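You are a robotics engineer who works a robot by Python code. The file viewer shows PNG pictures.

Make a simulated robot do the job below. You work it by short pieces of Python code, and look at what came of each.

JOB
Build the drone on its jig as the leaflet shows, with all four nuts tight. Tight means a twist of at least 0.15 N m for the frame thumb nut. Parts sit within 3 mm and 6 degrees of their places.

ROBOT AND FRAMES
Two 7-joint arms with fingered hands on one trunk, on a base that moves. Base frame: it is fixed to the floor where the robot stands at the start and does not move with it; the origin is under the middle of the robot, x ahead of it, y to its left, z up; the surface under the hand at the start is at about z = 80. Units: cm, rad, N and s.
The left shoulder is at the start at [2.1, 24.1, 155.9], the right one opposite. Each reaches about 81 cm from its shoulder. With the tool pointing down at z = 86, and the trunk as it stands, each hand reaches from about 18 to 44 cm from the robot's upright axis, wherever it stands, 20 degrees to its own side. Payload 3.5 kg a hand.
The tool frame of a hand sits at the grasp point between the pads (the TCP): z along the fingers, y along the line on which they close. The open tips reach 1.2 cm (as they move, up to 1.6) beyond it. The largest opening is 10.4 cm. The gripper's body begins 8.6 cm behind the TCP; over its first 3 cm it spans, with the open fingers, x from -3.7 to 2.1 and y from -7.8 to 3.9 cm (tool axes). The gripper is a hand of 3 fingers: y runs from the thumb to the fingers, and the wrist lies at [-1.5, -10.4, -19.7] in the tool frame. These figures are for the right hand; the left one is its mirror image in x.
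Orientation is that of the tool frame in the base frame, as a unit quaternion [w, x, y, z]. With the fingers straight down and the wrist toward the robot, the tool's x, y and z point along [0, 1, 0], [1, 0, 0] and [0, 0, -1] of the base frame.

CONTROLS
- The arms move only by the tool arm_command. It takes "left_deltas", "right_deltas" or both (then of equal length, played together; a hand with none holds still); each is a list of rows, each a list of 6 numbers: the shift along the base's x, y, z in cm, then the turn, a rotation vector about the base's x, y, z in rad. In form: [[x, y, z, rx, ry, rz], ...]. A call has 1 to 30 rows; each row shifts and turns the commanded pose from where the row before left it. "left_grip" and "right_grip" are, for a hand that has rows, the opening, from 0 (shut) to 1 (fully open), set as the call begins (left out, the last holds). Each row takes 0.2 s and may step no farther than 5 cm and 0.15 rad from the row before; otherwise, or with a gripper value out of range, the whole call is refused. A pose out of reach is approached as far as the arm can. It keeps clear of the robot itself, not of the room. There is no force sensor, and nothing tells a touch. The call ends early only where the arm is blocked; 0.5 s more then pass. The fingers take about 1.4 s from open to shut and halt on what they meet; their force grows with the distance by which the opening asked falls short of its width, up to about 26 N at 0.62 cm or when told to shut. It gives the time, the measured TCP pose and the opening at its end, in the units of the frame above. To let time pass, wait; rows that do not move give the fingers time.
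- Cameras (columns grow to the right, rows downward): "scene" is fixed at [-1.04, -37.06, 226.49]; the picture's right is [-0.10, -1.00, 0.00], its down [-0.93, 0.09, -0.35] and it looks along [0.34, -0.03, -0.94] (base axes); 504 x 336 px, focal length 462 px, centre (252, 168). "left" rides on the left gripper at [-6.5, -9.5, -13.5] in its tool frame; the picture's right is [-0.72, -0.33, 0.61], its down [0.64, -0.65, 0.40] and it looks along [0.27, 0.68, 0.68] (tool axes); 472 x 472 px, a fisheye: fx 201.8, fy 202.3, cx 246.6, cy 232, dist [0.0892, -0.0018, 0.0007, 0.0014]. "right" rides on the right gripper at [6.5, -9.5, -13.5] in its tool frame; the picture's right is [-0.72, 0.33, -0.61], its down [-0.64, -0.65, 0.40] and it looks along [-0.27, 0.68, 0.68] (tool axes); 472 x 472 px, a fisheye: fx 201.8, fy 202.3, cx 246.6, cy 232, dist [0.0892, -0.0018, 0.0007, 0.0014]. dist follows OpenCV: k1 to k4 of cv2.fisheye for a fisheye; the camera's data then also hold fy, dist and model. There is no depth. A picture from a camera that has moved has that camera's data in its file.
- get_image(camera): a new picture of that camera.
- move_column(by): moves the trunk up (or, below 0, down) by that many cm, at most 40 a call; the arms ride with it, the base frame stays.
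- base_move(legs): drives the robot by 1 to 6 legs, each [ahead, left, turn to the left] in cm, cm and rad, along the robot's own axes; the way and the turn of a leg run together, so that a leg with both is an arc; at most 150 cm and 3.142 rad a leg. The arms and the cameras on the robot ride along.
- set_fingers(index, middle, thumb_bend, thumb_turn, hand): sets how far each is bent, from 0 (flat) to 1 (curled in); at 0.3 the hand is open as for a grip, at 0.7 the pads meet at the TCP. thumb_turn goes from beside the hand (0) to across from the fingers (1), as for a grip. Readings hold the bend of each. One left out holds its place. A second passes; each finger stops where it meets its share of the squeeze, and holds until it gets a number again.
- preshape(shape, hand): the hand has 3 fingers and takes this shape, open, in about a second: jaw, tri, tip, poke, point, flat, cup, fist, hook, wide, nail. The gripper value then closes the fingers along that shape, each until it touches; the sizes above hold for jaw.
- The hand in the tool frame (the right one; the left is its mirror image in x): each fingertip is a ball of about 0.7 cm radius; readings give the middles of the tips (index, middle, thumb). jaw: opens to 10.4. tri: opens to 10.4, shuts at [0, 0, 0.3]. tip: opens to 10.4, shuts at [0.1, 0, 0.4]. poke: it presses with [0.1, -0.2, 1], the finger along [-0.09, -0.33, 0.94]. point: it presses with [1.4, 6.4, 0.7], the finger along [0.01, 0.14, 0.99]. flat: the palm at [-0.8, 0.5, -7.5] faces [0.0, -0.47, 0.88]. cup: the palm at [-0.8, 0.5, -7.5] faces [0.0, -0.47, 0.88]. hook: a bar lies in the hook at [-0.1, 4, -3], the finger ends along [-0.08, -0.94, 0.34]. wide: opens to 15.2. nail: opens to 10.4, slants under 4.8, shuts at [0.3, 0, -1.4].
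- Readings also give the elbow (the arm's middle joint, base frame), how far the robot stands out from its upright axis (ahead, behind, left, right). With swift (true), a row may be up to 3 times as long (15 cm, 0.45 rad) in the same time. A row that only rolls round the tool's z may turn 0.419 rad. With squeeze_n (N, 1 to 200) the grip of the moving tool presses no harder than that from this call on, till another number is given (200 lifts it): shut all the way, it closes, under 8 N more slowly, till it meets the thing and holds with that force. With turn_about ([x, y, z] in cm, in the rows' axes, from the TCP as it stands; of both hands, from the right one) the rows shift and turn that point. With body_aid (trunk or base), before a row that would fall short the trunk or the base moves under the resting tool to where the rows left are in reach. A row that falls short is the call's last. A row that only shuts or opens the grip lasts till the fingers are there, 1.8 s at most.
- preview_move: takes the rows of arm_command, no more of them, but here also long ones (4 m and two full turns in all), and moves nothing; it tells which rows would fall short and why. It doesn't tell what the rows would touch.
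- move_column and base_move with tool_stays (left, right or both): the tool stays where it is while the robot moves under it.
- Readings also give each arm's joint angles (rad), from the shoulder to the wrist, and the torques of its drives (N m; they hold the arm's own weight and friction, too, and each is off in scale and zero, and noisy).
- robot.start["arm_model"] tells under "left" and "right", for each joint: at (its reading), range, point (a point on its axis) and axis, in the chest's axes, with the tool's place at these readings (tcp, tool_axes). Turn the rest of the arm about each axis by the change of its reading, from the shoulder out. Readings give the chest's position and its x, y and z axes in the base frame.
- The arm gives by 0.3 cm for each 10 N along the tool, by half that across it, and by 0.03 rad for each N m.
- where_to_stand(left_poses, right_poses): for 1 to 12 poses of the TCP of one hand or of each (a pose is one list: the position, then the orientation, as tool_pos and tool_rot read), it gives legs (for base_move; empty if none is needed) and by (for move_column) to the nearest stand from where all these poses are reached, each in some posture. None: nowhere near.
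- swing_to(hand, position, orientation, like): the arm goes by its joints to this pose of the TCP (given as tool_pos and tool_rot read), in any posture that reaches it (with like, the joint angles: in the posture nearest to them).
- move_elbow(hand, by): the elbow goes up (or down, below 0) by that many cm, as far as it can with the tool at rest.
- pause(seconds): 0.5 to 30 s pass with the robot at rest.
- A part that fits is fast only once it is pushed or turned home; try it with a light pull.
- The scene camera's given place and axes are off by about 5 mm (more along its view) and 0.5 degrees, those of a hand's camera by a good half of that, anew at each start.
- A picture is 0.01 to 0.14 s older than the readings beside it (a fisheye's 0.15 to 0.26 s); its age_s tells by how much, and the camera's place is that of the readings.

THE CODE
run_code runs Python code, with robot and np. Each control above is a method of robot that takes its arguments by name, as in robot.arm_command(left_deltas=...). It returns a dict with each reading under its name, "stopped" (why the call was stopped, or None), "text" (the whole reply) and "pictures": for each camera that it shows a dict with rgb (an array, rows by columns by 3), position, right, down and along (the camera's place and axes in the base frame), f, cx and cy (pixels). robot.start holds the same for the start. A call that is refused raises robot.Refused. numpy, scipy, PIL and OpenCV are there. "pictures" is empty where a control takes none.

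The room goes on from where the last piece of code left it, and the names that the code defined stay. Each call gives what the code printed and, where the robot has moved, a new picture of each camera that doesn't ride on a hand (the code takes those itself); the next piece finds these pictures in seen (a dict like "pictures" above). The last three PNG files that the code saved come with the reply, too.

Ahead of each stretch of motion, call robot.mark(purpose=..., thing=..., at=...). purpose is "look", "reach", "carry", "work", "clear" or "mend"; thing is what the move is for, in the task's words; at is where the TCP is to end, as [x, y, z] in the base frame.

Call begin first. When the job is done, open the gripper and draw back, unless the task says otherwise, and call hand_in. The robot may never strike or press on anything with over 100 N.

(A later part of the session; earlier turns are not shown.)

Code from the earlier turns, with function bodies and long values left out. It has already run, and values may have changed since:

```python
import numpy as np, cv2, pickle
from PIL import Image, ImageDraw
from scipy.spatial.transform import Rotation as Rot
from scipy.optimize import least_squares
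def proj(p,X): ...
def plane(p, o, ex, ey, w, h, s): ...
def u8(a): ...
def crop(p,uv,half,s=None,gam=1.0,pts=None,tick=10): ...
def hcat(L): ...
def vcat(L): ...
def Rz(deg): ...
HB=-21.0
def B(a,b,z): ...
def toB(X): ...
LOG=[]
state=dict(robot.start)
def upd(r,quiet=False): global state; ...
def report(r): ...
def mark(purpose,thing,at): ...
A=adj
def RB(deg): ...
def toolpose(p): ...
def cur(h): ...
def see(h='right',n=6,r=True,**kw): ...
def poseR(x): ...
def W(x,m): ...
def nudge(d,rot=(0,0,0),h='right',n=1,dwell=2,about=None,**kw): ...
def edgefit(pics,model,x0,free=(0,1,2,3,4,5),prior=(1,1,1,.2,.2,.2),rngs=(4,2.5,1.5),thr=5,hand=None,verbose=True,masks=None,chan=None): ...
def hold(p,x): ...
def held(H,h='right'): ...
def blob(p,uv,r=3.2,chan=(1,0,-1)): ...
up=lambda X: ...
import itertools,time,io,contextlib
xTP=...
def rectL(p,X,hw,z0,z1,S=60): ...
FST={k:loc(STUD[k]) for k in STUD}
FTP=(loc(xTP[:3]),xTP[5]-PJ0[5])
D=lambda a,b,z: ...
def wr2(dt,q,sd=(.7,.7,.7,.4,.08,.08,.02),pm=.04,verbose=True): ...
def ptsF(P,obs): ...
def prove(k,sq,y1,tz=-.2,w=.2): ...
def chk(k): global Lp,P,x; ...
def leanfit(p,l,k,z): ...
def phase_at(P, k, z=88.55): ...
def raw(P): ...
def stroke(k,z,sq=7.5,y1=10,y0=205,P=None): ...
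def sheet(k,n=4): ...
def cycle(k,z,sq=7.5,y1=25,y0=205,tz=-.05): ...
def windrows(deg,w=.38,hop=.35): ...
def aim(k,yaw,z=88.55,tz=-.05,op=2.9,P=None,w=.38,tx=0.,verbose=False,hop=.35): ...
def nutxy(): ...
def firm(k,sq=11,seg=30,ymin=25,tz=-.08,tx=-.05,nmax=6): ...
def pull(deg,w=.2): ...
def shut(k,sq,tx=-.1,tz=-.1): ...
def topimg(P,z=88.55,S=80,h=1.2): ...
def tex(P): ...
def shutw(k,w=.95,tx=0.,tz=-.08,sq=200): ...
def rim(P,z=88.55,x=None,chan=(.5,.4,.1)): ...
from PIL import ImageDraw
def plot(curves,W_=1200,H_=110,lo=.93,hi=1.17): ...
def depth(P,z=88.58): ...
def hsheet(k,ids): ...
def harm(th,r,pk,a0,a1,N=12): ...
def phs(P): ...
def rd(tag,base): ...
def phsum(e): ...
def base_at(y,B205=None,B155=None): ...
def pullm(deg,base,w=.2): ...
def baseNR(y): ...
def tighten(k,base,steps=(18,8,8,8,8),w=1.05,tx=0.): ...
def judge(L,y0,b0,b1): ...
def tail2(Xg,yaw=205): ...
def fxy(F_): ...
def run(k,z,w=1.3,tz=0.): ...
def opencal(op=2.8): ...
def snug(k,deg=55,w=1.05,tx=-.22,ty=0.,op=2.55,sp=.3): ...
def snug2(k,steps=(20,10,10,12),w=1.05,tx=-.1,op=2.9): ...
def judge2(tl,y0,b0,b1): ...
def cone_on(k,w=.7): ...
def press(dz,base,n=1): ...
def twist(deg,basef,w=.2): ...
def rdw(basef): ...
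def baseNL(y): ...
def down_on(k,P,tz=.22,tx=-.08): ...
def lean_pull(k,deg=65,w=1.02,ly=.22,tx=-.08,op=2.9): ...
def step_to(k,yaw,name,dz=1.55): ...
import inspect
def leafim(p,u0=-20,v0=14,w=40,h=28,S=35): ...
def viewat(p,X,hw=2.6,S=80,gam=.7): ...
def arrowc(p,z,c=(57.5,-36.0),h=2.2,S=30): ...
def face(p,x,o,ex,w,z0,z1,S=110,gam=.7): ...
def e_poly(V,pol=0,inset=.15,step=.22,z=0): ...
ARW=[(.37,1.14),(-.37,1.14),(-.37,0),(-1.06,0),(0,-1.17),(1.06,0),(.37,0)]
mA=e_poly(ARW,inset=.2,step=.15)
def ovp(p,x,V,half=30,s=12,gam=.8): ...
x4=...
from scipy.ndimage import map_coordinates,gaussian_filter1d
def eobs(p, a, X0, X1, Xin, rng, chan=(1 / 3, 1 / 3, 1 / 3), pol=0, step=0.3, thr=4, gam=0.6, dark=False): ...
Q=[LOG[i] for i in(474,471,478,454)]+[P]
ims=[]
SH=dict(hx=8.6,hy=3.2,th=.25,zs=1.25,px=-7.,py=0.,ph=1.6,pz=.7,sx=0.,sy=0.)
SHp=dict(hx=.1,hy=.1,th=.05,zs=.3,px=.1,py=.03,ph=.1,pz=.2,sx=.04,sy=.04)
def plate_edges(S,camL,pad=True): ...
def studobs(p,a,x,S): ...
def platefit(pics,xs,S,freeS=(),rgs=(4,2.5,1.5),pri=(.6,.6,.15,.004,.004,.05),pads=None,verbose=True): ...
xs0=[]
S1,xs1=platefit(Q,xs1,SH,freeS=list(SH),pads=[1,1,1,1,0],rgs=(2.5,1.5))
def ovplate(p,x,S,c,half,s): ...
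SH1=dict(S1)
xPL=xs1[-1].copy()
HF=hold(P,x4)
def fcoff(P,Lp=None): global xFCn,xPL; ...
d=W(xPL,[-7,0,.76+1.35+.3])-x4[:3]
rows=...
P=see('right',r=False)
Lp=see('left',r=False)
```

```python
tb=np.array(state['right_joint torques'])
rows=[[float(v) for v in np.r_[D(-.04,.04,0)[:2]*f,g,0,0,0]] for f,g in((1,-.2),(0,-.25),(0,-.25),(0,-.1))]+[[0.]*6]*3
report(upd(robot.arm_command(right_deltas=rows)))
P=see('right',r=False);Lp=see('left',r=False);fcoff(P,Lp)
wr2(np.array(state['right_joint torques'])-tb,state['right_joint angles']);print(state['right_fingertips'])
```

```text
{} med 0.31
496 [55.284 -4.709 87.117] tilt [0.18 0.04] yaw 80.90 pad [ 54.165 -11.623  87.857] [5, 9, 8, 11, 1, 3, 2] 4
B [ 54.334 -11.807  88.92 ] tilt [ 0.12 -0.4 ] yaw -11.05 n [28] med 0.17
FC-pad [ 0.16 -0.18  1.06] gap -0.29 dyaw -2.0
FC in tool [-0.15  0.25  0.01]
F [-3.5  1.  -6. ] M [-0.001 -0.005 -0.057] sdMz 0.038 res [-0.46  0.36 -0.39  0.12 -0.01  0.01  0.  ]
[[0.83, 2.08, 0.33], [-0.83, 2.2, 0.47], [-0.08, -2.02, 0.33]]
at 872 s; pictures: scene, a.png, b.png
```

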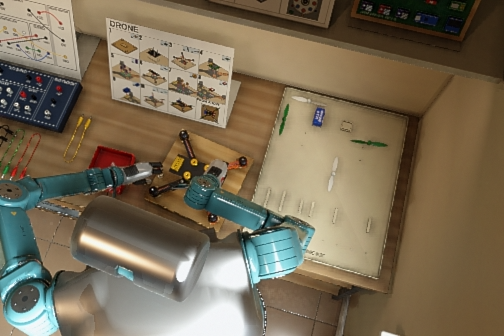

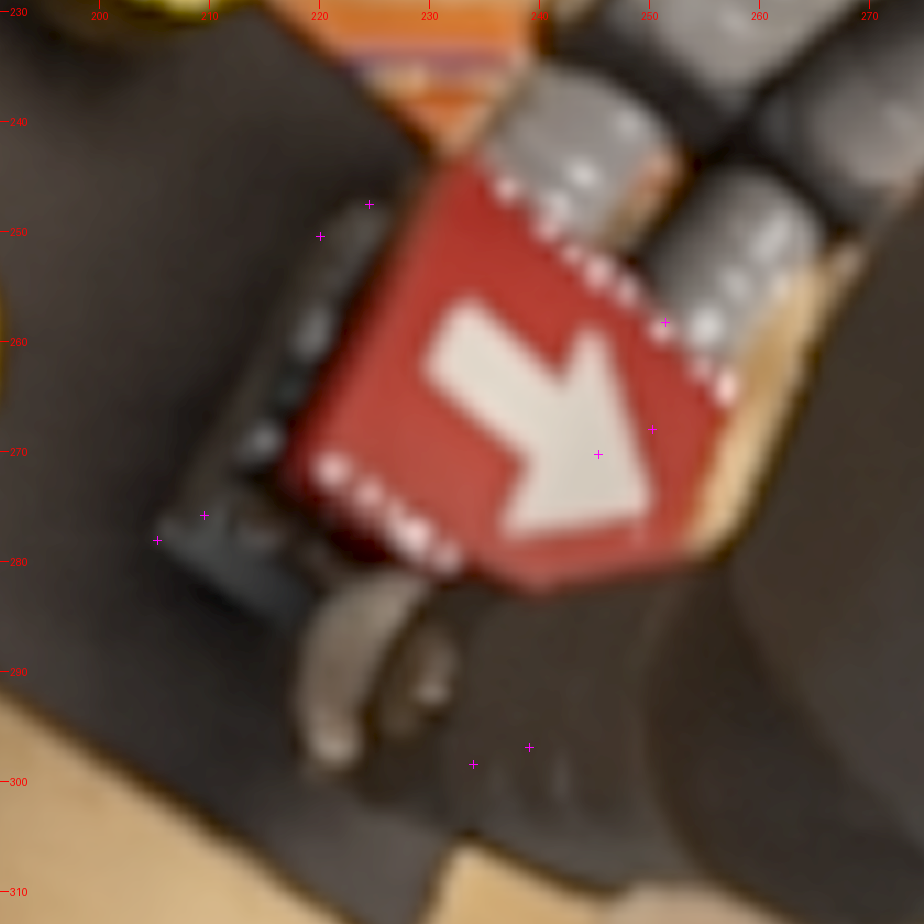

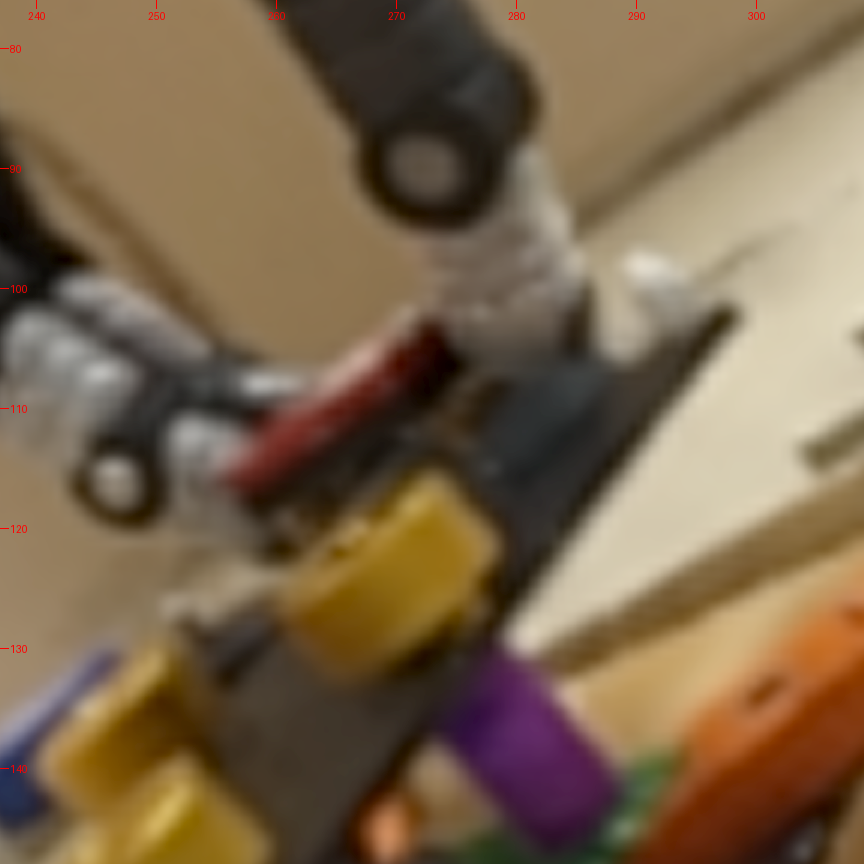

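```python
def fc_edges(S):
    h,zb,k=S['h'],S['zb'],S['k'];V=np.array(ARW)*k;E=[]
    for p0,p1 in zip(V,np.roll(V,-1,0)):
        d=(p1-p0)/np.linalg.norm(p1-p0);n=np.array([-d[1],d[0]]);m=(p0+p1)/2
        E.append((np.r_[p0+.2*d,0],np.r_[p1-.2*d,0],np.r_[m+.1*n,0],1,(0,.5,.5)))
    return E
def fcfit(p,x0,segs,S=dict(h=1.56,zb=-.2,zr=-.45,k=1.),pri=(.5,.5,.3,.2,.2,.1),rgs=(3,2,1.5),free=(),verbose=True):
    a=A(p);S0=dict(S)
    def E_(S):
        h,zb,zr=S['h'],S['zb'],S['zr'];al=dict(far=((h,-1.3,zb),(h,1.3,zb),(0,0,zb),1,(1,-.5,-.5)),right=((1.2,-h,zb),(0.1,-h,zb),(0,0,zb),1,(1,-.5,-.5)),left=((-1.3,h,zr),(1.3,h,zr),(0,0,zr),1,(1,-.5,-.5)),near=((-h,1.3,zr),(-h,.5,zr),(0,0,zr),1,(1,-.5,-.5)))
        return fc_edges(S)+[al[s] for s in segs]
    def un(v):
        S=dict(S0)
        for i,n in enumerate(free):S[n]+=v[6+i]*.1
        return S,x0+v[:6]*np.array(pri)
    v=np.zeros(6+len(free))
    for rg in rgs:
        S,x=un(v);O=[eobs(p,a,W(x,e[0]),W(x,e[1]),W(x,e[2]),rg,e[4],e[3],step=.15,thr=4,gam=1) for e in E_(S)]
        def res(v):
            S,x=un(v);r=np.concatenate([((proj(a,W(x,np.array(e[0])+o[:,:1]*(np.array(e[1])-e[0])))-o[:,1:3])*o[:,3:]).sum(1)/.3 for e,o in zip(E_(S),O) if len(o)])
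            return np.r_[v,np.sign(r)*np.sqrt(np.log1p(r**2))*1.3]
        s=least_squares(res,v);v=s.x
    S,x=un(v)
    if verbose:print(p['i'],toB(x[:3]),'tilt',np.degrees(toB(x[3:5])).round(1),'yaw %.1f'%np.degrees(x[5]),{k:round(float(S[k]),2) for k in free},[len(o) for o in O],'med %.2f'%np.median(abs(s.fun[len(v):])))
    return S,x
sg=('far','right','left','near')
Pa,Pb=LOG[494],LOG[496]
xa=np.r_[B(54.256,-11.683,89.568),0,0,np.radians(-9)]
Sa,xa=fcfit(Pa,xa,sg,pri=(.3,.3,.01,.003,.003,.1),free=('h','zb','zr','k'))
fcfit(Pa,xa,sg,S=Sa,pri=(.3,.3,.05,.2,.2,.1))
Sb,xb=fcfit(Pb,xFCn,sg,S=Sa,pri=(.3,.3,.3,.2,.2,.1))
Sb,xb=fcfit(Pb,xFCn+up([0,0,.1]),sg,S=Sa,pri=(.3,.3,.05,.2,.2,.1))
print('pad',toB(W(xPL,[-7,0,.76])))
def lv(i,gam=.6):
    return Image.fromarray(u8(255*(np.clip(rectL(LOG[i],B(54.15,-11.5,88),3.6,86.6,92.4,80),0,255)/255)**gam))
hcat([lv(493),lv(495),lv(497)]).save('a.png')
```

```text
494 [ 54.257 -11.681  89.568] tilt [-0.1 -0. ] yaw -9.1 {'h': 1.56, 'zb': -0.15, 'zr': -0.36, 'k': 1.01} [3, 5, 2, 8, 8, 2, 5, 18, 0, 18, 6] med 0.38
494 [ 54.265 -11.687  89.556] tilt [-0.7  0. ] yaw -9.4 {} [3, 5, 2, 8, 8, 2, 5, 18, 0, 18, 6] med 0.34
496 [ 54.323 -11.784  88.952] tilt [ 3.6 -2. ] yaw -9.4 {} [3, 5, 2, 8, 8, 2, 5, 18, 2, 18, 5] med 0.37
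496 [ 54.298 -11.765  88.991] tilt [ 3.6 -1.7] yaw -9.4 {} [3, 5, 2, 8, 8, 2, 5, 18, 3, 18, 5] med 0.42
pad [ 54.178 -11.623  87.857]
at 872 s; pictures: a.png
```

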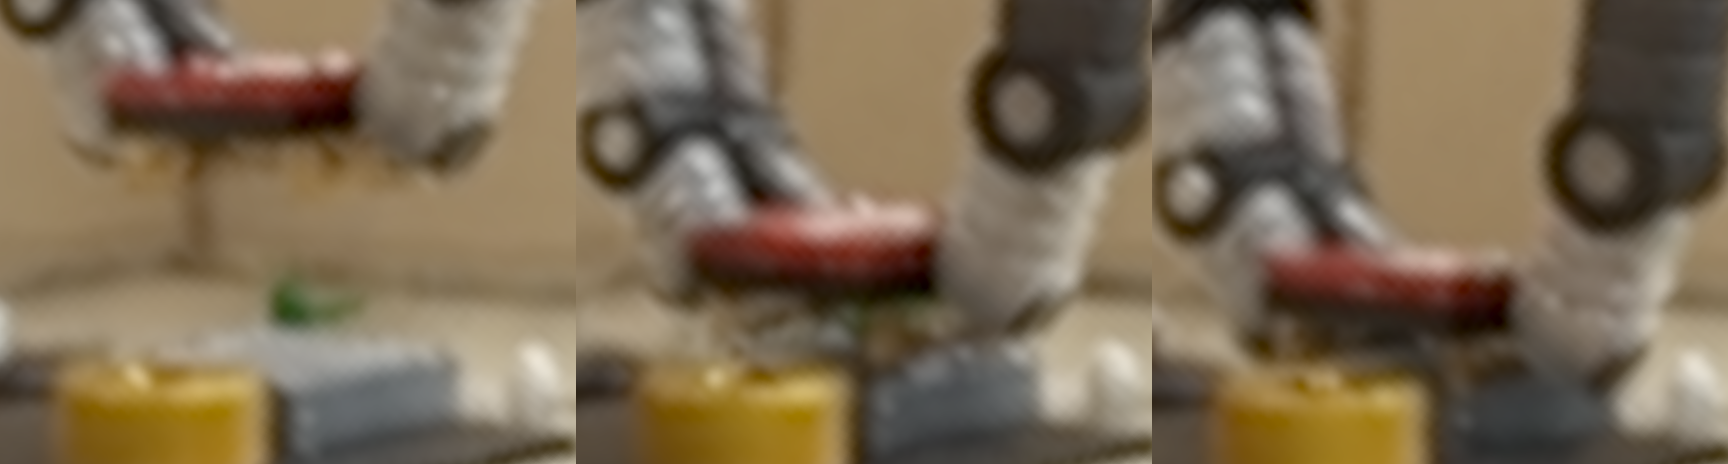

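```python
def wire(p,X,segs,hw=3.6,z0=86.4,z1=90.6,S=120,gam=.6,off=(0,0)):
    a=A(p);d=X-a['position'];n=np.cross(d,[0,0,1]);n/=np.linalg.norm(n);nn=np.cross(n,[0,0,1])
    I=Image.fromarray(u8(255*(np.clip(rectL(p,X,hw,z0,z1,S),0,255)/255)**gam));Dd=ImageDraw.Draw(I)
    def f(Y):
        v=Y-a['position'];Y=a['position']+v*((X-a['position'])@nn)/(v@nn);return (((Y-X)@n+hw+off[0])*S,(z1-Y[2]-off[1])*S)
    for Y0,Y1,c in segs:Dd.line([f(Y0),f(Y1)],fill=c)
    return I
def boxsegs(x,c,hx,hy,z0,z1,col):
    C=[(c[0]+i*hx,c[1]+j*hy) for i,j in((1,1),(1,-1),(-1,-1),(-1,1))];o=[]
    for k in range(4):
        for z in(z0,z1):o.append((W(x,[*C[k],z]),W(x,[*C[(k+1)%4],z]),col))
        o.append((W(x,[*C[k],z0]),W(x,[*C[k],z1]),col))
    return o
def cylsegs(x,c,r,z0,z1,col,n=16):
    o=[]
    for k in range(n):
        t0,t1=2*np.pi*k/n,2*np.pi*(k+1)/n
        for z in(z0,z1):o.append((W(x,[c[0]+r*np.cos(t0),c[1]+r*np.sin(t0),z]),W(x,[c[0]+r*np.cos(t1),c[1]+r*np.sin(t1),z]),col))
    return o
def scene_(xp,xf):
    return boxsegs(xp,(-7,0),1.6,1.6,0,.76,(0,255,255))+boxsegs(xp,(0,0),8.72,3.25,-.25,0,(0,255,0))+cylsegs(xp,(-2.4,2.4),1.04,0,1.4,(255,0,255))+boxsegs(xf,(0,0),1.56,1.56,-.72,-.15,(255,255,0))+boxsegs(xf,(0,0),1.35,1.35,-1.35,-.72,(255,128,0))
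xpa=np.r_[B(55.313,-4.711,87.207),0,0,np.radians(80.81)]
Xc=B(54.15,-11.5,88)
vcat([hcat([wire(LOG[495],Xc,scene_(xpa,xa)),wire(LOG[497],Xc,scene_(xPL,xb))]),hcat([wire(LOG[495],Xc,[]),wire(LOG[497],Xc,[])])]).save('a.png')
```

```text
at 872 s; pictures: a.png
```

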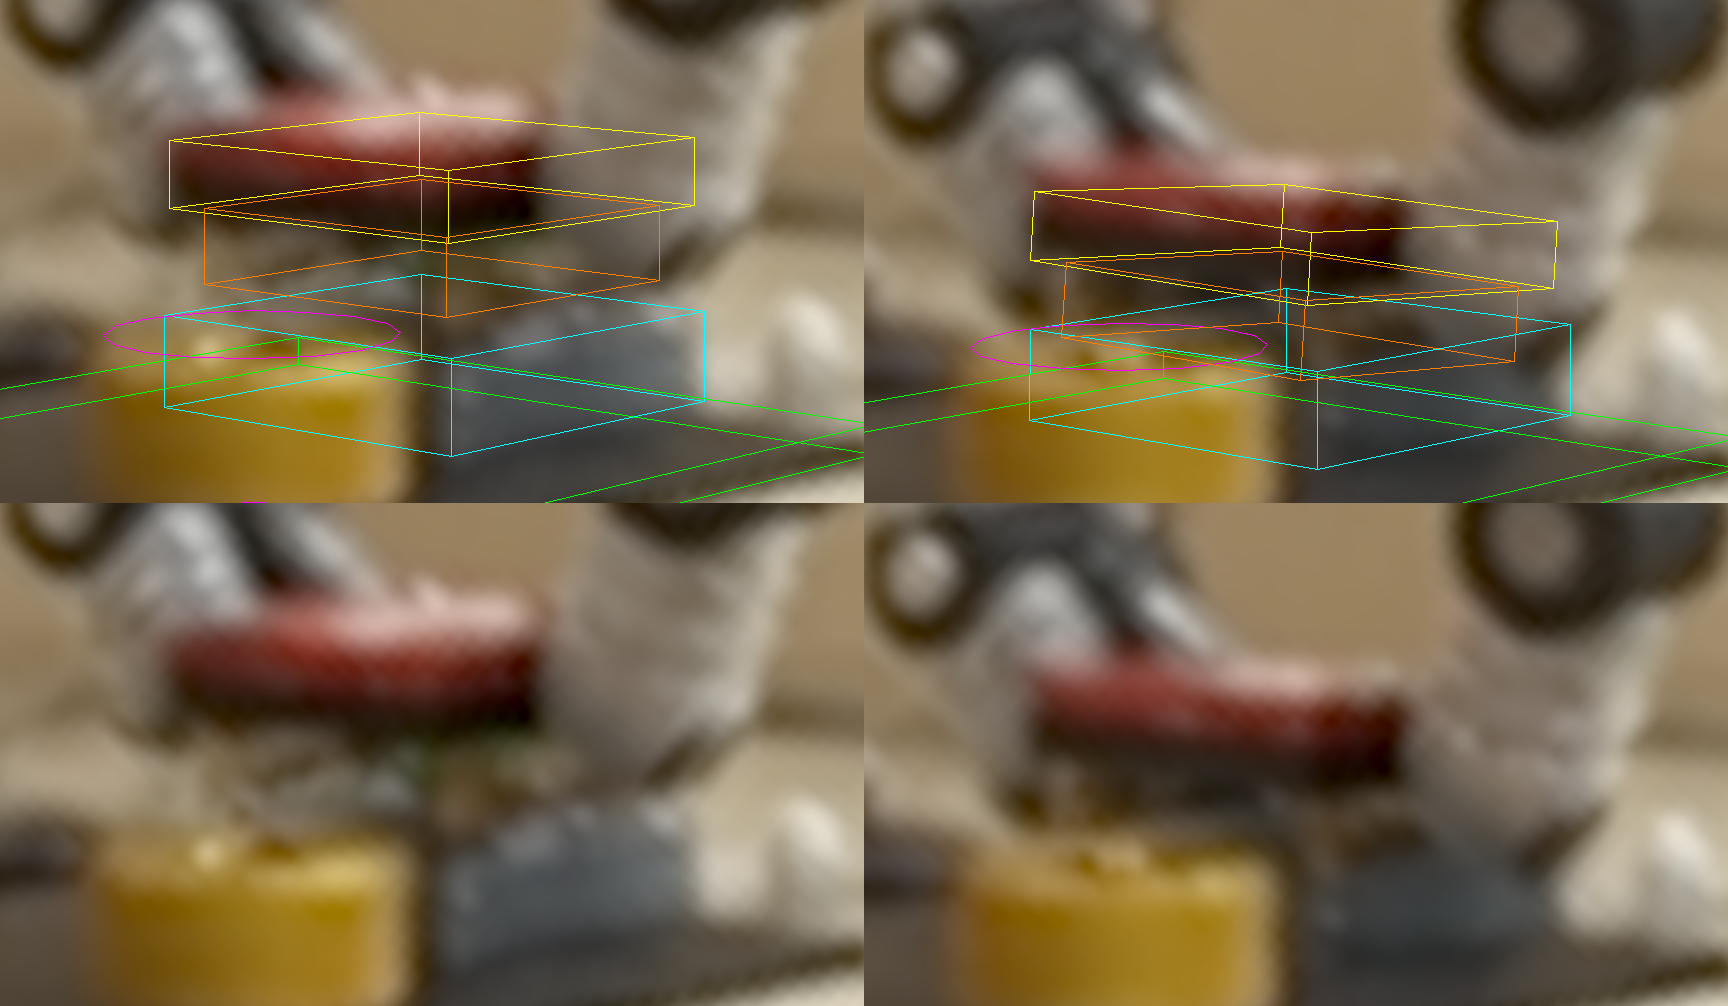

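```python
mark('work','flight controller',cur('right')[0]+D(-.12,-.16,-.3))
nudge(D(-.12,-.16,0),n=2,dwell=3)
def fcchk():
    global P,Lp,xPL,xb
    P=see('right',r=False);Lp=see('left',r=False)
    S_,xs_=platefit([P],[xPL],SH1,pads=[0],pri=(.4,.4,.12,.003,.003,.03),rgs=(4,2.5,1.5));xPL=xs_[0]
    xq=edgefit([P],mA,held(HF),free=(0,1,5),rngs=(4,2,1.5),chan=(0,.5,.5),verbose=False)
    Sb,xb=fcfit(P,xq,sg,S=Sa,pri=(.3,.3,.1,.2,.2,.1))
    print('pins-pad',toB(W(xb,[0,0,-1.35])-W(xPL,[-7,0,.76])).round(2))
    wr2(np.array(state['right_joint torques'])-tb,state['right_joint angles']);print(state['right_fingertips'])
    vcat([wire(Lp,Xc,scene_(xPL,xb)),wire(Lp,Xc,[])]).save('b.png')
    ovplate(P,xPL,SH1,[-7,0,1],42,11).save('a.png')
fcchk()
```

```text
{} med 0.25
498 [55.3   -4.738 87.132] tilt [0.23 0.05] yaw 80.85 pad [ 54.175 -11.652  87.866] [5, 8, 8, 11, 0, 3, 2] 4
498 [ 54.315 -11.897  88.963] tilt [ 5.8 -2.4] yaw -10.2 {} [3, 5, 2, 8, 8, 2, 5, 18, 6, 18, 6] med 0.57
pins-pad [ 0.18 -0.11 -0.25]
F [-5.9 -0.8 -4.8] M [-0.003 -0.007 -0.109] sdMz 0.038 res [-0.6   0.51 -0.39  0.17 -0.01  0.01  0.  ]
[[0.81, 2.22, 0.37], [-0.92, 2.18, 0.52], [0.01, -2.08, 0.25]]
at 873 s; pictures: scene, b.png, a.png
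```

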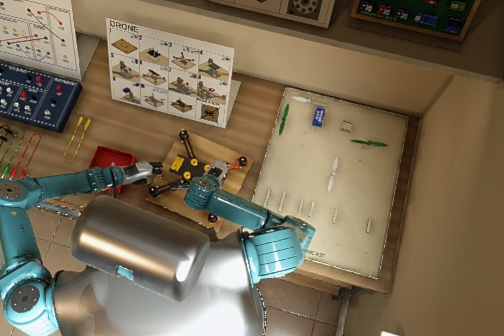

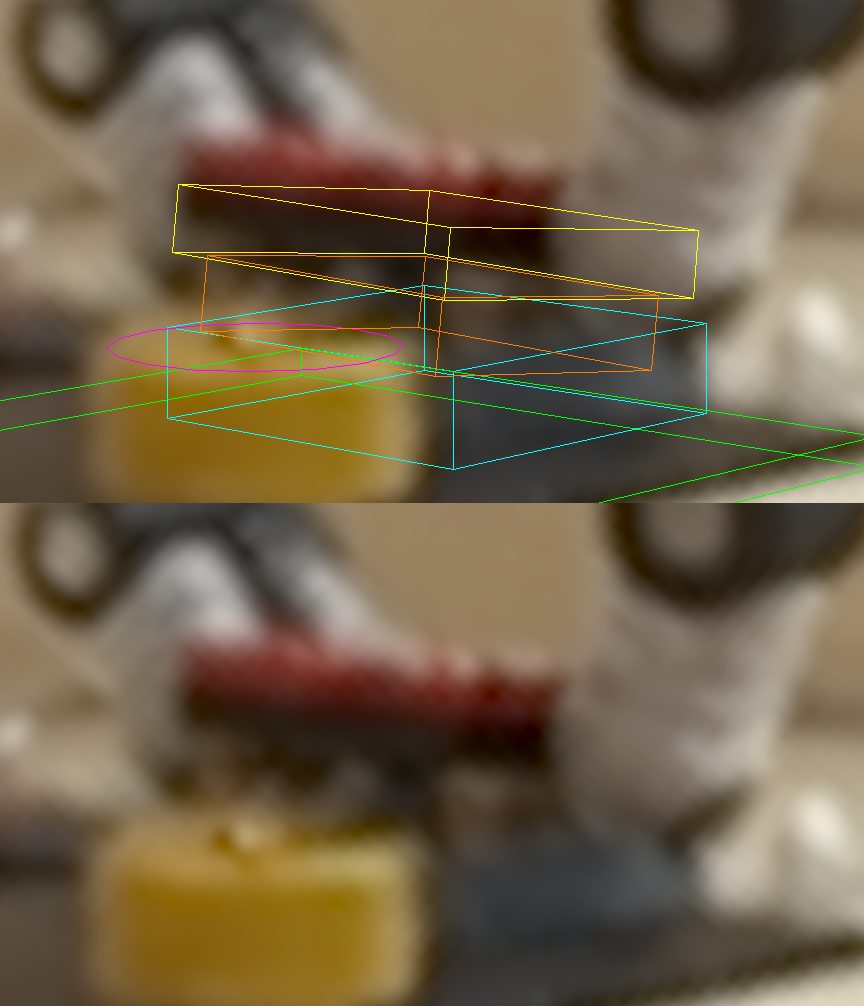

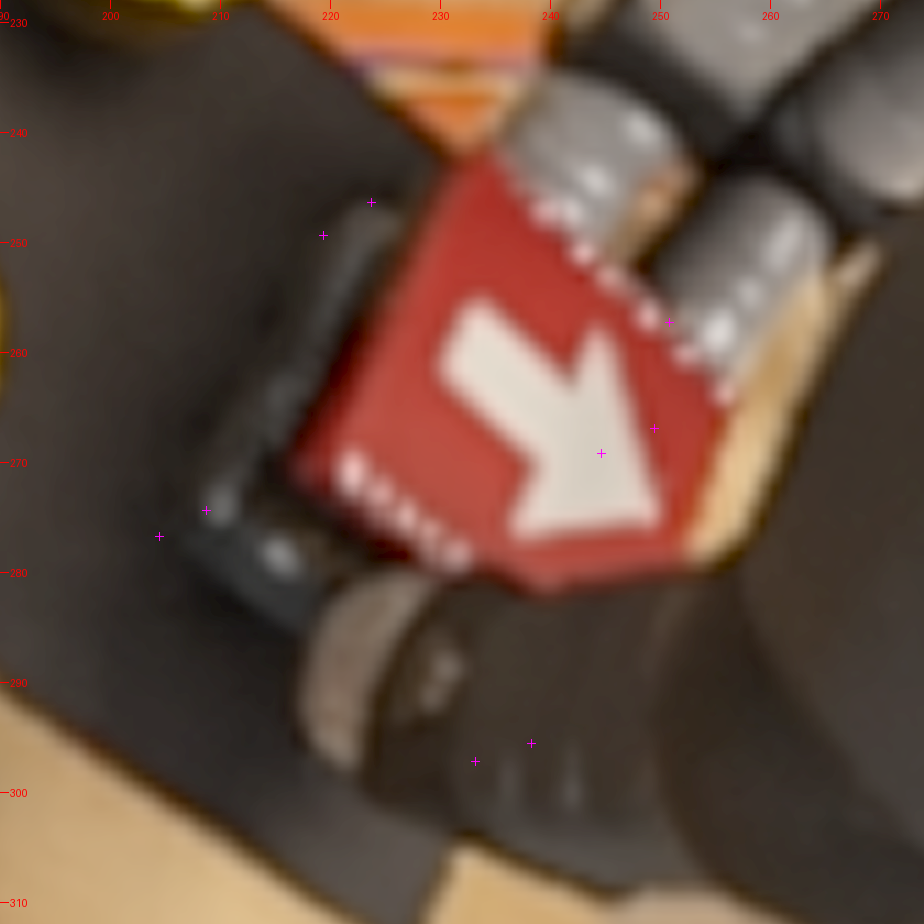

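```python
nudge(D(0.03,-.08,.16),n=1,dwell=3)
fcchk()
```

```text
{} med 0.33
500 [55.377 -4.605 87.198] tilt [0.29 0.03] yaw 80.79 pad [ 54.245 -11.519  87.923] [5, 9, 8, 11, 1, 2, 2] 4
500 [ 54.361 -11.807  89.019] tilt [ 6.5 -1.5] yaw -10.7 {} [3, 5, 2, 8, 8, 2, 5, 18, 6, 18, 6] med 0.53
pins-pad [ 0.14 -0.14 -0.25]
F [-3.3 -2.5 -2.9] M [-0.007 -0.003 -0.077] sdMz 0.038 res [ 0.33 -0.48 -0.4  -0.16 -0.01 -0.01 -0.  ]
[[0.81, 2.22, 0.37], [-0.77, 2.24, 0.46], [0.01, -2.08, 0.25]]
at 874 s; pictures: scene, b.png, a.png
```

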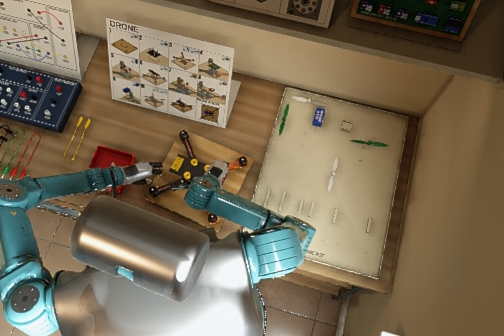

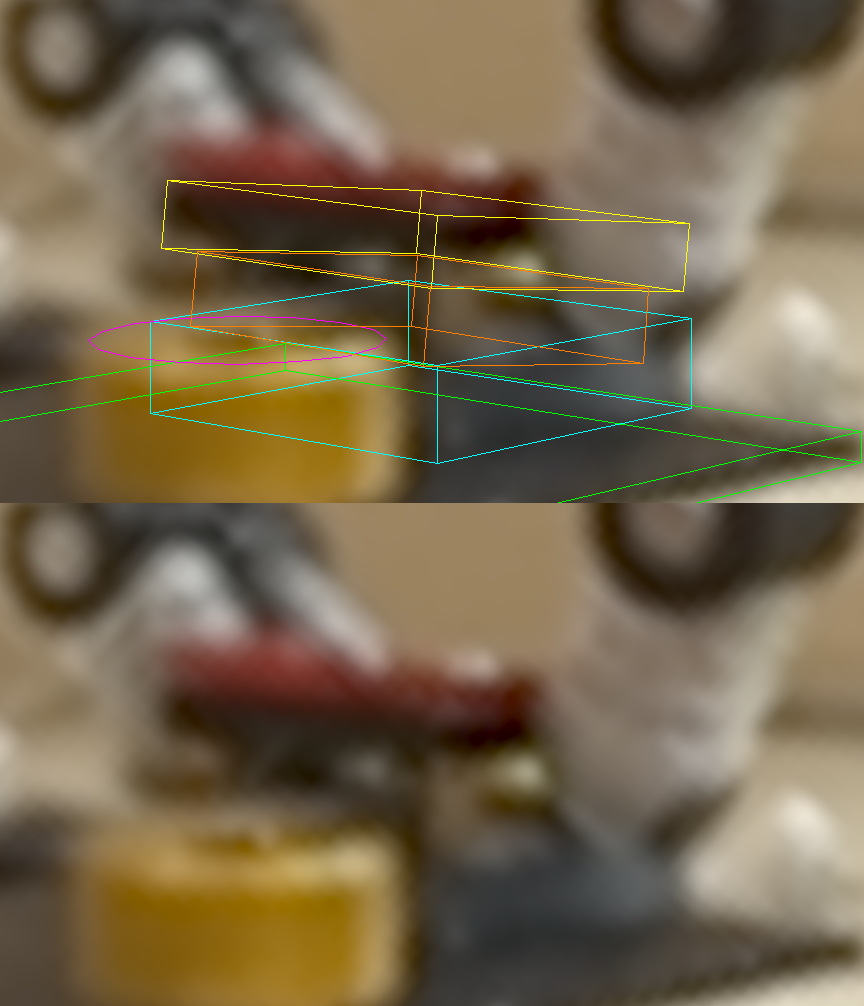

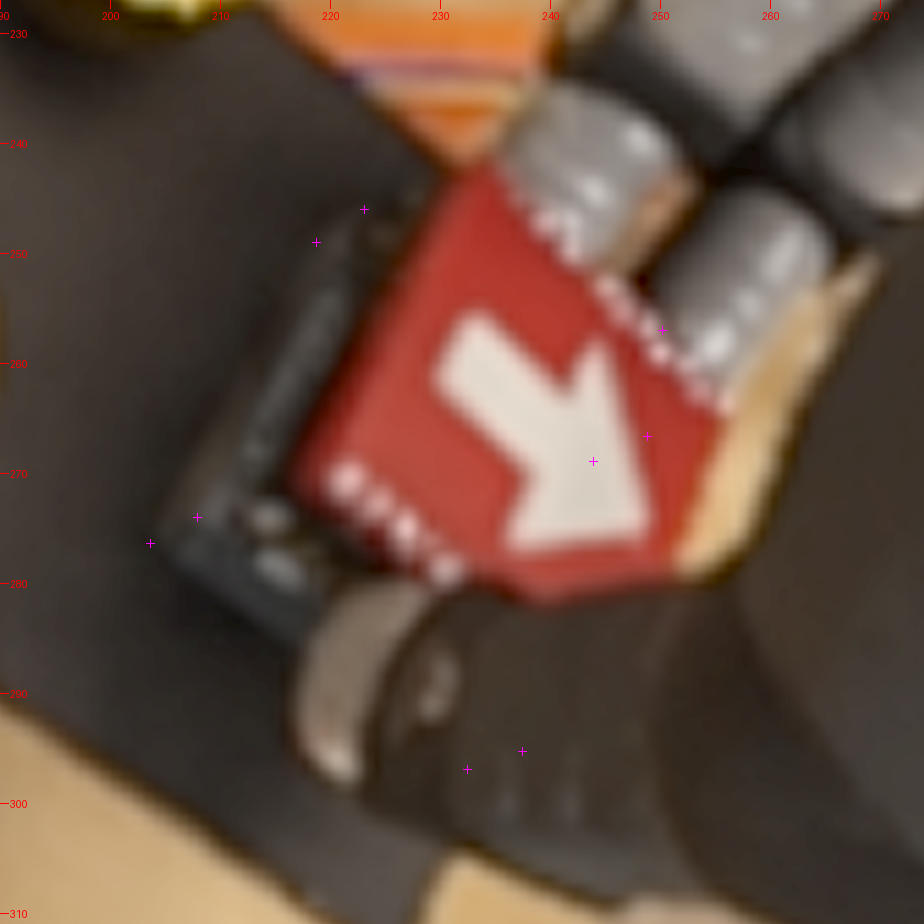

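```python
L0=LOG[493];aL0=A(L0)
def imshift(p,p0,box):
    u0,v0,u1,v1=box;g=np.mgrid[v0:v1,u0:u1].astype(float);f=lambda q:cv2.GaussianBlur(np.sqrt(np.clip(q['rgb'],0,255)).astype(np.float32),(0,0),.8)
    I0,I1=f(p0),f(p)
    def r(v):return np.concatenate([(map_coordinates(I1[...,c],[g[0]+v[1],g[1]+v[0]],order=1)*v[2]-I0[v0:v1,u0:u1,c]).ravel() for c in range(3)])
    return least_squares(r,[0.1,0.1,1],loss='soft_l1',f_scale=.2,diff_step=None,x_scale=[1,1,.05]).x
for i in(495,497,499,501):print(i,imshift(LOG[i],L0,(235,122,300,165)).round(2),imshift(LOG[i],L0,(285,95,305,112)).round(2))
xpL=xs1[-1].copy()
def wire2(p,segs,c,half,s,sh=(0,0),gam=.6):
    I=crop(dict(aL0,rgb=p['rgb']),np.array(c)+sh,half,s=s,gam=gam);return I
big=[wire(L0,Xc,scene_(xpL,x4),z1=92.2,z0=86,S=130),wire(L0,Xc,[],z1=92.2,z0=86,S=130)]
hcat(big).save('a.png')
```

```text
495 [0.63 0.61 1.02] [0.89 0.11 1.01]
497 [0.2 0.3 1. ] [ 0.45 -0.04  1.  ]
499 [0.51 0.19 1.02] [0.57 0.06 1.01]
501 [0.1  0.65 0.99] [0.57 0.04 1.  ]
at 874 s; pictures: a.png
```

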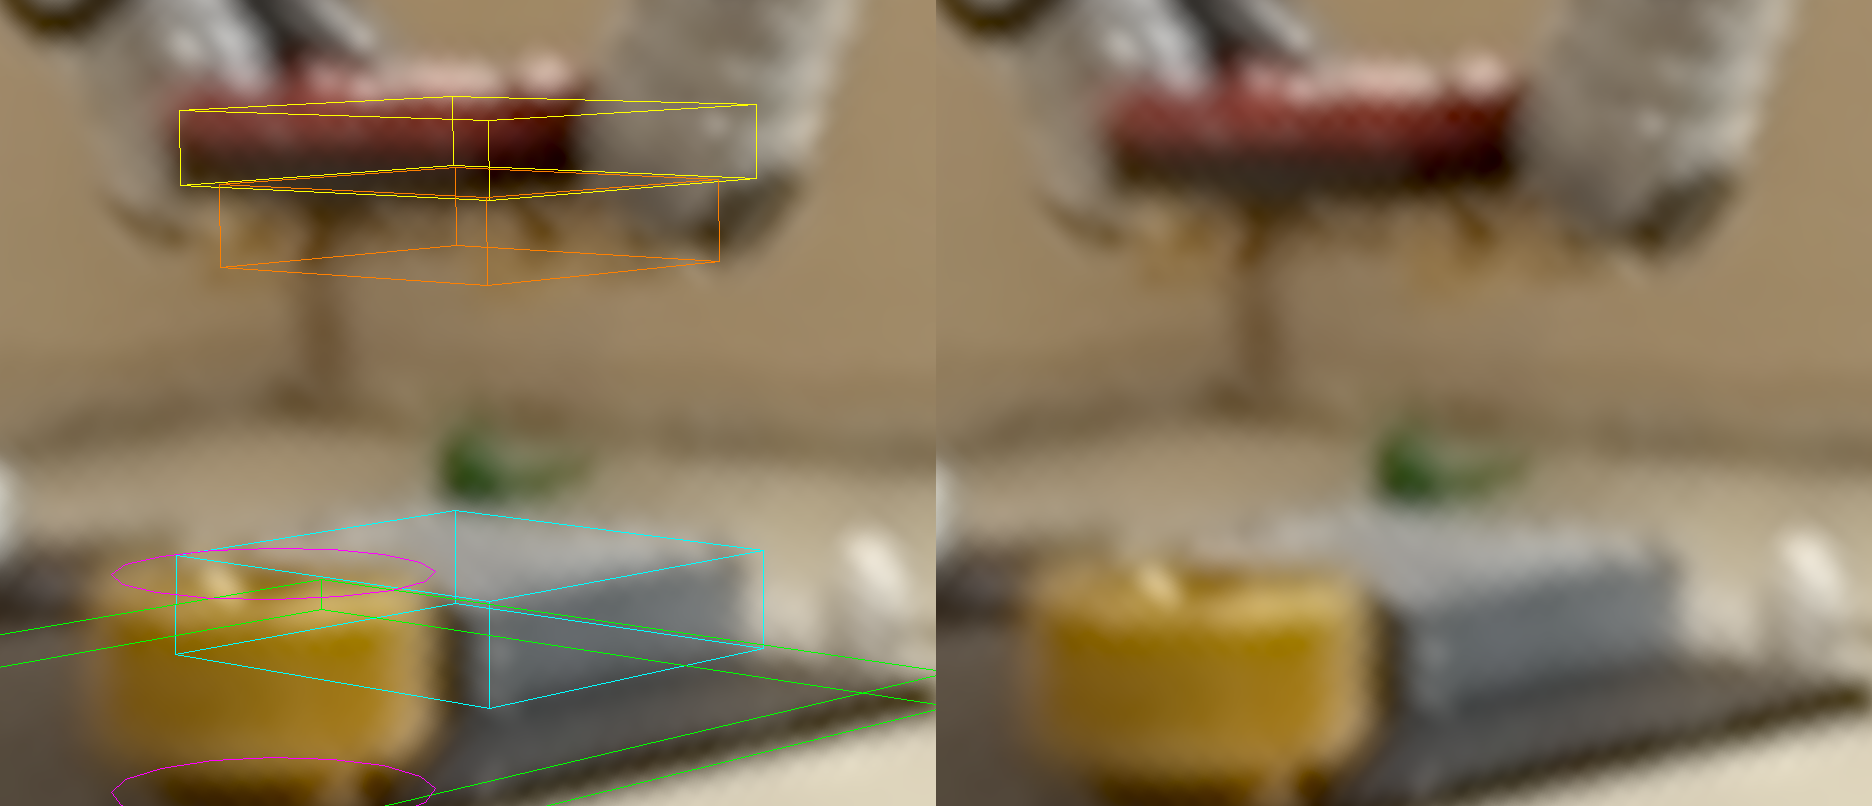

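```python
def left_plate(p,x0):
    a=A(p);d=Xc-a['position'];n=np.cross(d,[0,0,1]);n/=np.linalg.norm(n)
    E=[((-8.2,1.6,.76),(-5.8,1.6,.76),(-7,1.6,0),-1,(.3,.3,.4)),((-8.6,1.6,.15),(-8.6,1.6,.65),(-7,1.6,.3),-1,(.5,.5,0)),((-8.3,3.23,-.25),(-4,3.23,-.25),(-6,3.23,0),-1,(.5,.5,0)),((-8.7,2.1,0),(-8.7,3.,0),(-8,2.5,0),-1,(.5,.5,0))]
    v=np.zeros(2)
    f=lambda v:x0+up(n*v[0]+[0,0,v[1]])
    for rg in(2.5,1.5,1.2):
        x=f(v);O=[eobs(p,a,W(x,e[0]),W(x,e[1]),W(x,e[2]),rg,e[4],e[3],step=.2,thr=3,gam=1) for e in E]
        r=lambda v:[((proj(a,W(f(v),np.array(e[0])+o[:,:1]*(np.array(e[1])-e[0])))-o[:,1:3])*o[:,3:]).sum(1) for e,o in zip(E,O) if len(o)]
        v=least_squares(lambda v:np.concatenate(r(v)),v,loss='soft_l1',f_scale=.3).x
    return f(v),v,[round(float(np.mean(q)),2) for q in r(v)]
xpL,v,rr=left_plate(L0,xs1[-1]);print(v,rr)
def relfc(Pr,Lq,xp,xf,zr=-.42):
    sh=imshift(Lq,L0,(235,122,300,165))[:2]
    # FC pose carried into the left picture's plate frame
    Rrel=poseR(xp).T@poseR(xf);prel=(xf[:3]-xp[:3])@poseR(xp);ray=(A(Pr)['position']-xf[:3])@poseR(xp);ray/=ray[2]
    Wl=lambda m,t:W(xpL,prel+t*ray+np.array(m,float)@Rrel.T)
    a=dict(aL0);a['cx']=aL0['cx']+sh[0];a['cy']=aL0['cy']+sh[1];t=0
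    for rg in(3,2,1.2):
        o=eobs(Lq,a,Wl((-1.3,1.56,zr),t),Wl((1.3,1.56,zr),t),Wl((0,1.56,0),t),rg,(1,-.6,-.4),1,step=.2,thr=2,gam=1)
        M=np.array((-1.3,1.56,zr))+o[:,:1]*np.array([2.6,0,0]);r=lambda v:((proj(a,Wl(M,v[0]))-o[:,1:3])*o[:,3:]).sum(1)
        t=least_squares(r,[t],loss='soft_l1',f_scale=.3).x[0]
    sl=np.polyfit(M[:,0],r([t]),1)[0]
    c=prel+t*ray+np.array([0,0,-1.4])@Rrel.T-[-7,0,.76];cs=[(prel+t*ray+np.array([i*1.35,j*1.35,-1.4])@Rrel.T)[2]-.76 for i,j in((1,1),(1,-1),(-1,-1),(-1,1))]
    print(Pr['i'],'dz %.2f'%t,'pins far %.2f left %.2f up %.2f'%(-c[1],c[0],c[2]),'corners FL FR NR NL',np.round(cs,2),'slope %.1f deg'%np.degrees(sl*.145),len(o))
    return t,c
RES={}
for i in(492,494,496,498,500):
    p=LOG[i]
    with contextlib.redirect_stdout(io.StringIO()):
        S_,xs_=platefit([p],[xPL],SH1,pads=[0],pri=(.4,.4,.15,.003,.003,.03),rgs=(4,2.5,1.5));xp=xs_[0]
        Xt,Rt=toolpose(p);x0=np.r_[Xt+Rt@[.05,.15,0],0,0,np.radians(-9)]
        xq=edgefit([p],mA,x0,free=(0,1,5),rngs=(4,2,1.5),chan=(0,.5,.5),verbose=False)
    Sb,xf=fcfit(p,xq,sg,S=Sa,pri=(.3,.3,.1,.2,.2,.1))
    RES[i]=(xp,xf,relfc(p,LOG[i+1],xp,xf))
```

```text
[-0.122 -0.054] [0.38, -0.1, 0.16, 0.07]
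492 [ 54.028 -11.346  91.511] tilt [-5.2  1. ] yaw -12.8 {} [3, 5, 2, 8, 8, 2, 5, 18, 8, 18, 6] med 0.51
492 dz 0.30 pins far -0.34 left 0.15 up 2.49 corners FL FR NR NL [2.36 2.62 2.61 2.35] slope 2.1 deg 13
494 [ 54.268 -11.69   89.55 ] tilt [-0.7 -0. ] yaw -9.4 {} [3, 5, 2, 8, 8, 2, 5, 18, 0, 18, 6] med 0.34
494 dz 0.23 pins far -0.09 left 0.05 up 0.45 corners FL FR NR NL [0.43 0.48 0.47 0.42] slope 2.1 deg 14
496 [ 54.326 -11.787  88.948] tilt [ 3.6 -2. ] yaw -9.4 {} [3, 5, 2, 8, 8, 2, 5, 18, 2, 18, 5] med 0.36
496 dz 0.33 pins far -0.05 left 0.12 up 0.05 corners FL FR NR NL [ 0.17  0.   -0.07  0.1 ] slope 1.3 deg 14
498 [ 54.313 -11.895  88.966] tilt [ 5.8 -2.4] yaw -10.2 {} [3, 5, 2, 8, 8, 2, 5, 18, 6, 18, 6] med 0.58
498 dz 0.33 pins far -0.05 left 0.09 up 0.05 corners FL FR NR NL [ 0.23 -0.05 -0.12  0.16] slope 2.3 deg 13
500 [ 54.36  -11.806  89.022] tilt [ 6.5 -1.5] yaw -10.7 {} [3, 5, 2, 8, 8, 2, 5, 18, 6, 18, 6] med 0.53
500 dz 0.33 pins far -0.09 left 0.05 up 0.05 corners FL FR NR NL [ 0.2  -0.1  -0.11  0.19] slope 0.8 deg 14
at 874 s; pictures: none, as the robot has not moved
```

```python
X,R=cur('right');piv=W(RES[500][1],[0,0,-1.1])
print(toB(piv-X))
rot=Rz(HB)@np.radians([-5.5,1.5,1.0])
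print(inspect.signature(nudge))
rows=[[float(v) for v in np.r_[D(.02,-.02,-.12)/3,rot/3]]]*3+[[0.]*6]*3
report(upd(robot.arm_command(right_deltas=rows,turn_about=[float(v) for v in piv-X])))
def fcchk2():
    global P,Lp,xPL,xb
    P=see('right',r=False);Lp=see('left',r=False)
    with contextlib.redirect_stdout(io.StringIO()):
        S_,xs_=platefit([P],[xPL],SH1,pads=[0],pri=(.4,.4,.15,.003,.003,.03),rgs=(4,2.5,1.5));xPL=xs_[0]
        Xt,Rt=toolpose(P);x0=np.r_[Xt+Rt@[-.1,.2,0],0,0,np.radians(-9)]
        xq=edgefit([P],mA,x0,free=(0,1,5),rngs=(5,3,1.5),chan=(0,.5,.5),verbose=False)
    Sb,xb=fcfit(P,xq,sg,S=Sa,pri=(.3,.3,.1,.2,.2,.1));RES[P['i']]=(xPL.copy(),xb,relfc(P,Lp,xPL,xb))
    wr2(np.array(state['right_joint torques'])-tb,state['right_joint angles']);print(state['right_fingertips'])
    vcat([wire(LOG[Lp['i']-2],Xc,[]),wire(Lp,Xc,[])]).save('b.png');ovplate(P,xPL,SH1,[-7,0,1],42,11).save('a.png')
fcchk2()
```

```text
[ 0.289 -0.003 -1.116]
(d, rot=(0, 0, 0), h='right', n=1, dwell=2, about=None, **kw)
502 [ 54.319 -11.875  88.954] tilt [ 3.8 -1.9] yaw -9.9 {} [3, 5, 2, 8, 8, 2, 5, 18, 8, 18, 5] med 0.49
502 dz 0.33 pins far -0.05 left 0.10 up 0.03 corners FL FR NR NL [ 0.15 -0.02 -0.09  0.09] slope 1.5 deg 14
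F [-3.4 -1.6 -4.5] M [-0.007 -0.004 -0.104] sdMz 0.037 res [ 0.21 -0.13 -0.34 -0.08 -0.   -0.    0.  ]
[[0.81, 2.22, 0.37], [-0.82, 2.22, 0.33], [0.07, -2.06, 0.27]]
at 876 s; pictures: scene, b.png, a.png
```

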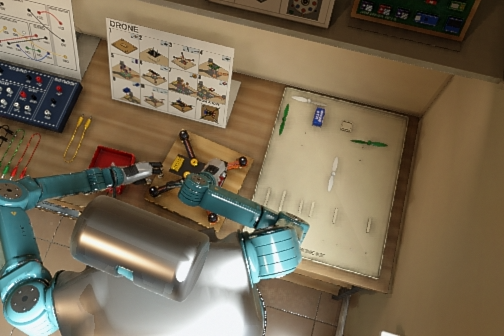

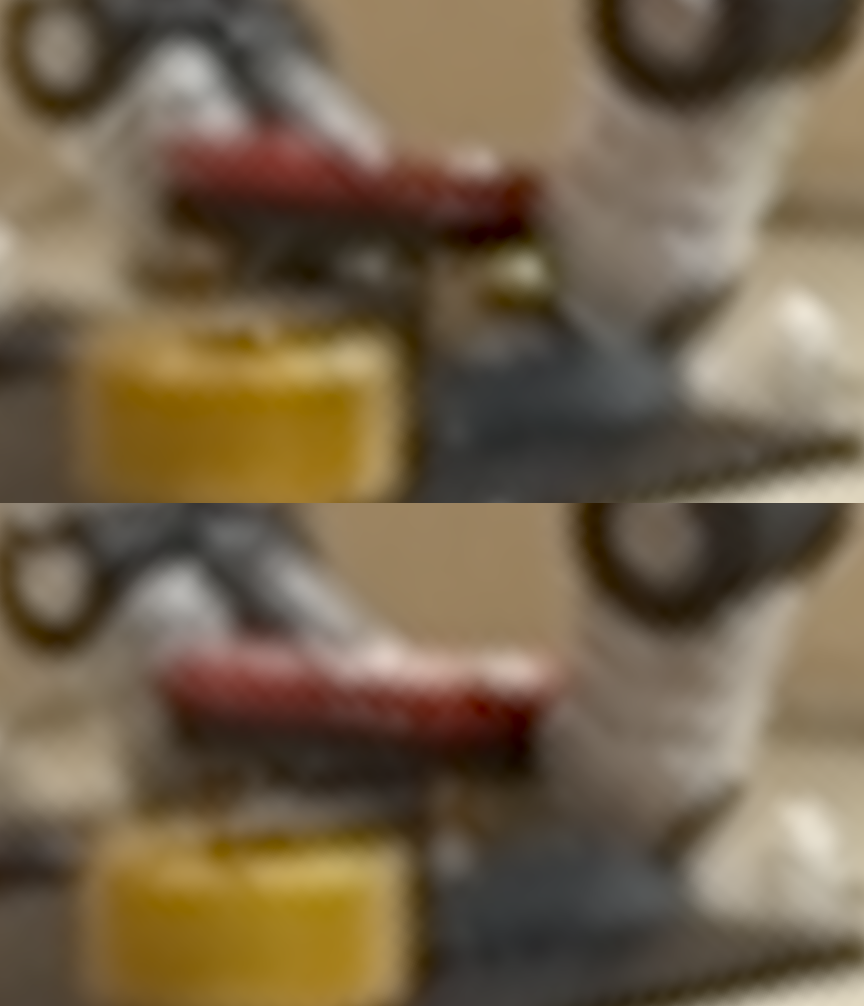

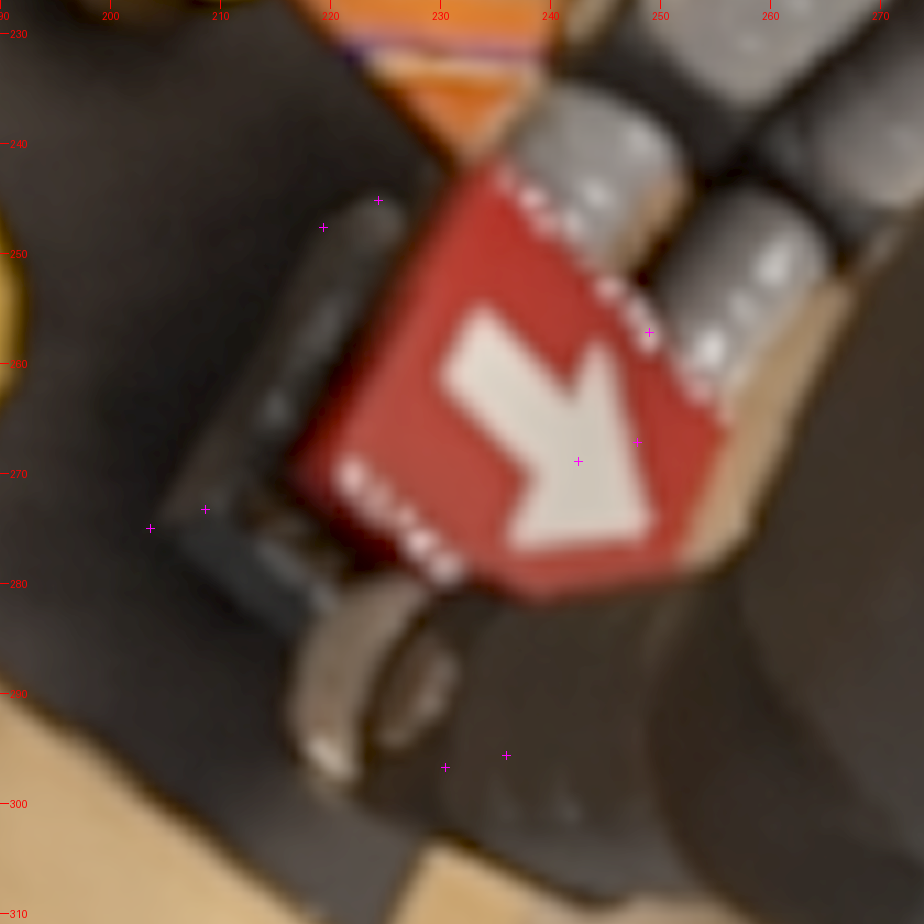

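```python
X,R=cur('right');rot=Rot.from_matrix(RB(-9.2)@R.T).as_rotvec()
mark('clear','flight controller',X+[0,0,2.4])
rows=[[0.,0,.06,0,0,0],[0.]*6]+[[float(v) for v in np.r_[0,0,z,rot*f]] for z,f in((.7,.1),(1.1,.5),(.6,.4))]+[[0.]*6]*3
report(upd(robot.arm_command(right_deltas=rows,right_grip=4.2/10.4)))
P=see('right',r=False);Lp=see('left',r=False)
S_,xs_=platefit([P],[xPL],SH1,pads=[0],pri=(.4,.4,.15,.003,.003,.03),rgs=(4,2.5,1.5));xPL=xs_[0]
x0=np.r_[W(xPL,[-7,0,2.1]),0,0,np.radians(-9.2)]
xq=edgefit([P],mA,x0,free=(0,1,5),rngs=(5,3,1.5),chan=(0,.5,.5))
Sb,xb=fcfit(P,xq,sg,S=Sa,pri=(.3,.3,.1,.2,.2,.1));RES[P['i']]=(xPL.copy(),xb,relfc(P,Lp,xPL,xb))
vcat([wire(LOG[Lp['i']-2],Xc,[]),wire(Lp,Xc,[])]).save('b.png');ovplate(P,xPL,SH1,[-7,0,1],42,11).save('a.png')
```

```text
{} med 0.25
504 [55.256 -4.69  87.085] tilt [ 0.28 -0.  ] yaw 80.88 pad [ 54.133 -11.605  87.811] [7, 9, 8, 11, 1, 2, 2] 4
B [ 54.04  -11.762  89.151] tilt [0. 0.] yaw -10.92 n [28] med 0.34
504 [ 54.087 -11.872  89.074] tilt [ 9.9 -0.7] yaw -11.5 {} [3, 5, 2, 8, 8, 2, 5, 18, 8, 18, 6] med 0.72
504 dz 0.17 pins far -0.14 left 0.03 up 0.05 corners FL FR NR NL [ 0.25 -0.2  -0.14  0.3 ] slope -0.8 deg 14
at 878 s; pictures: scene, b.png, a.png
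```

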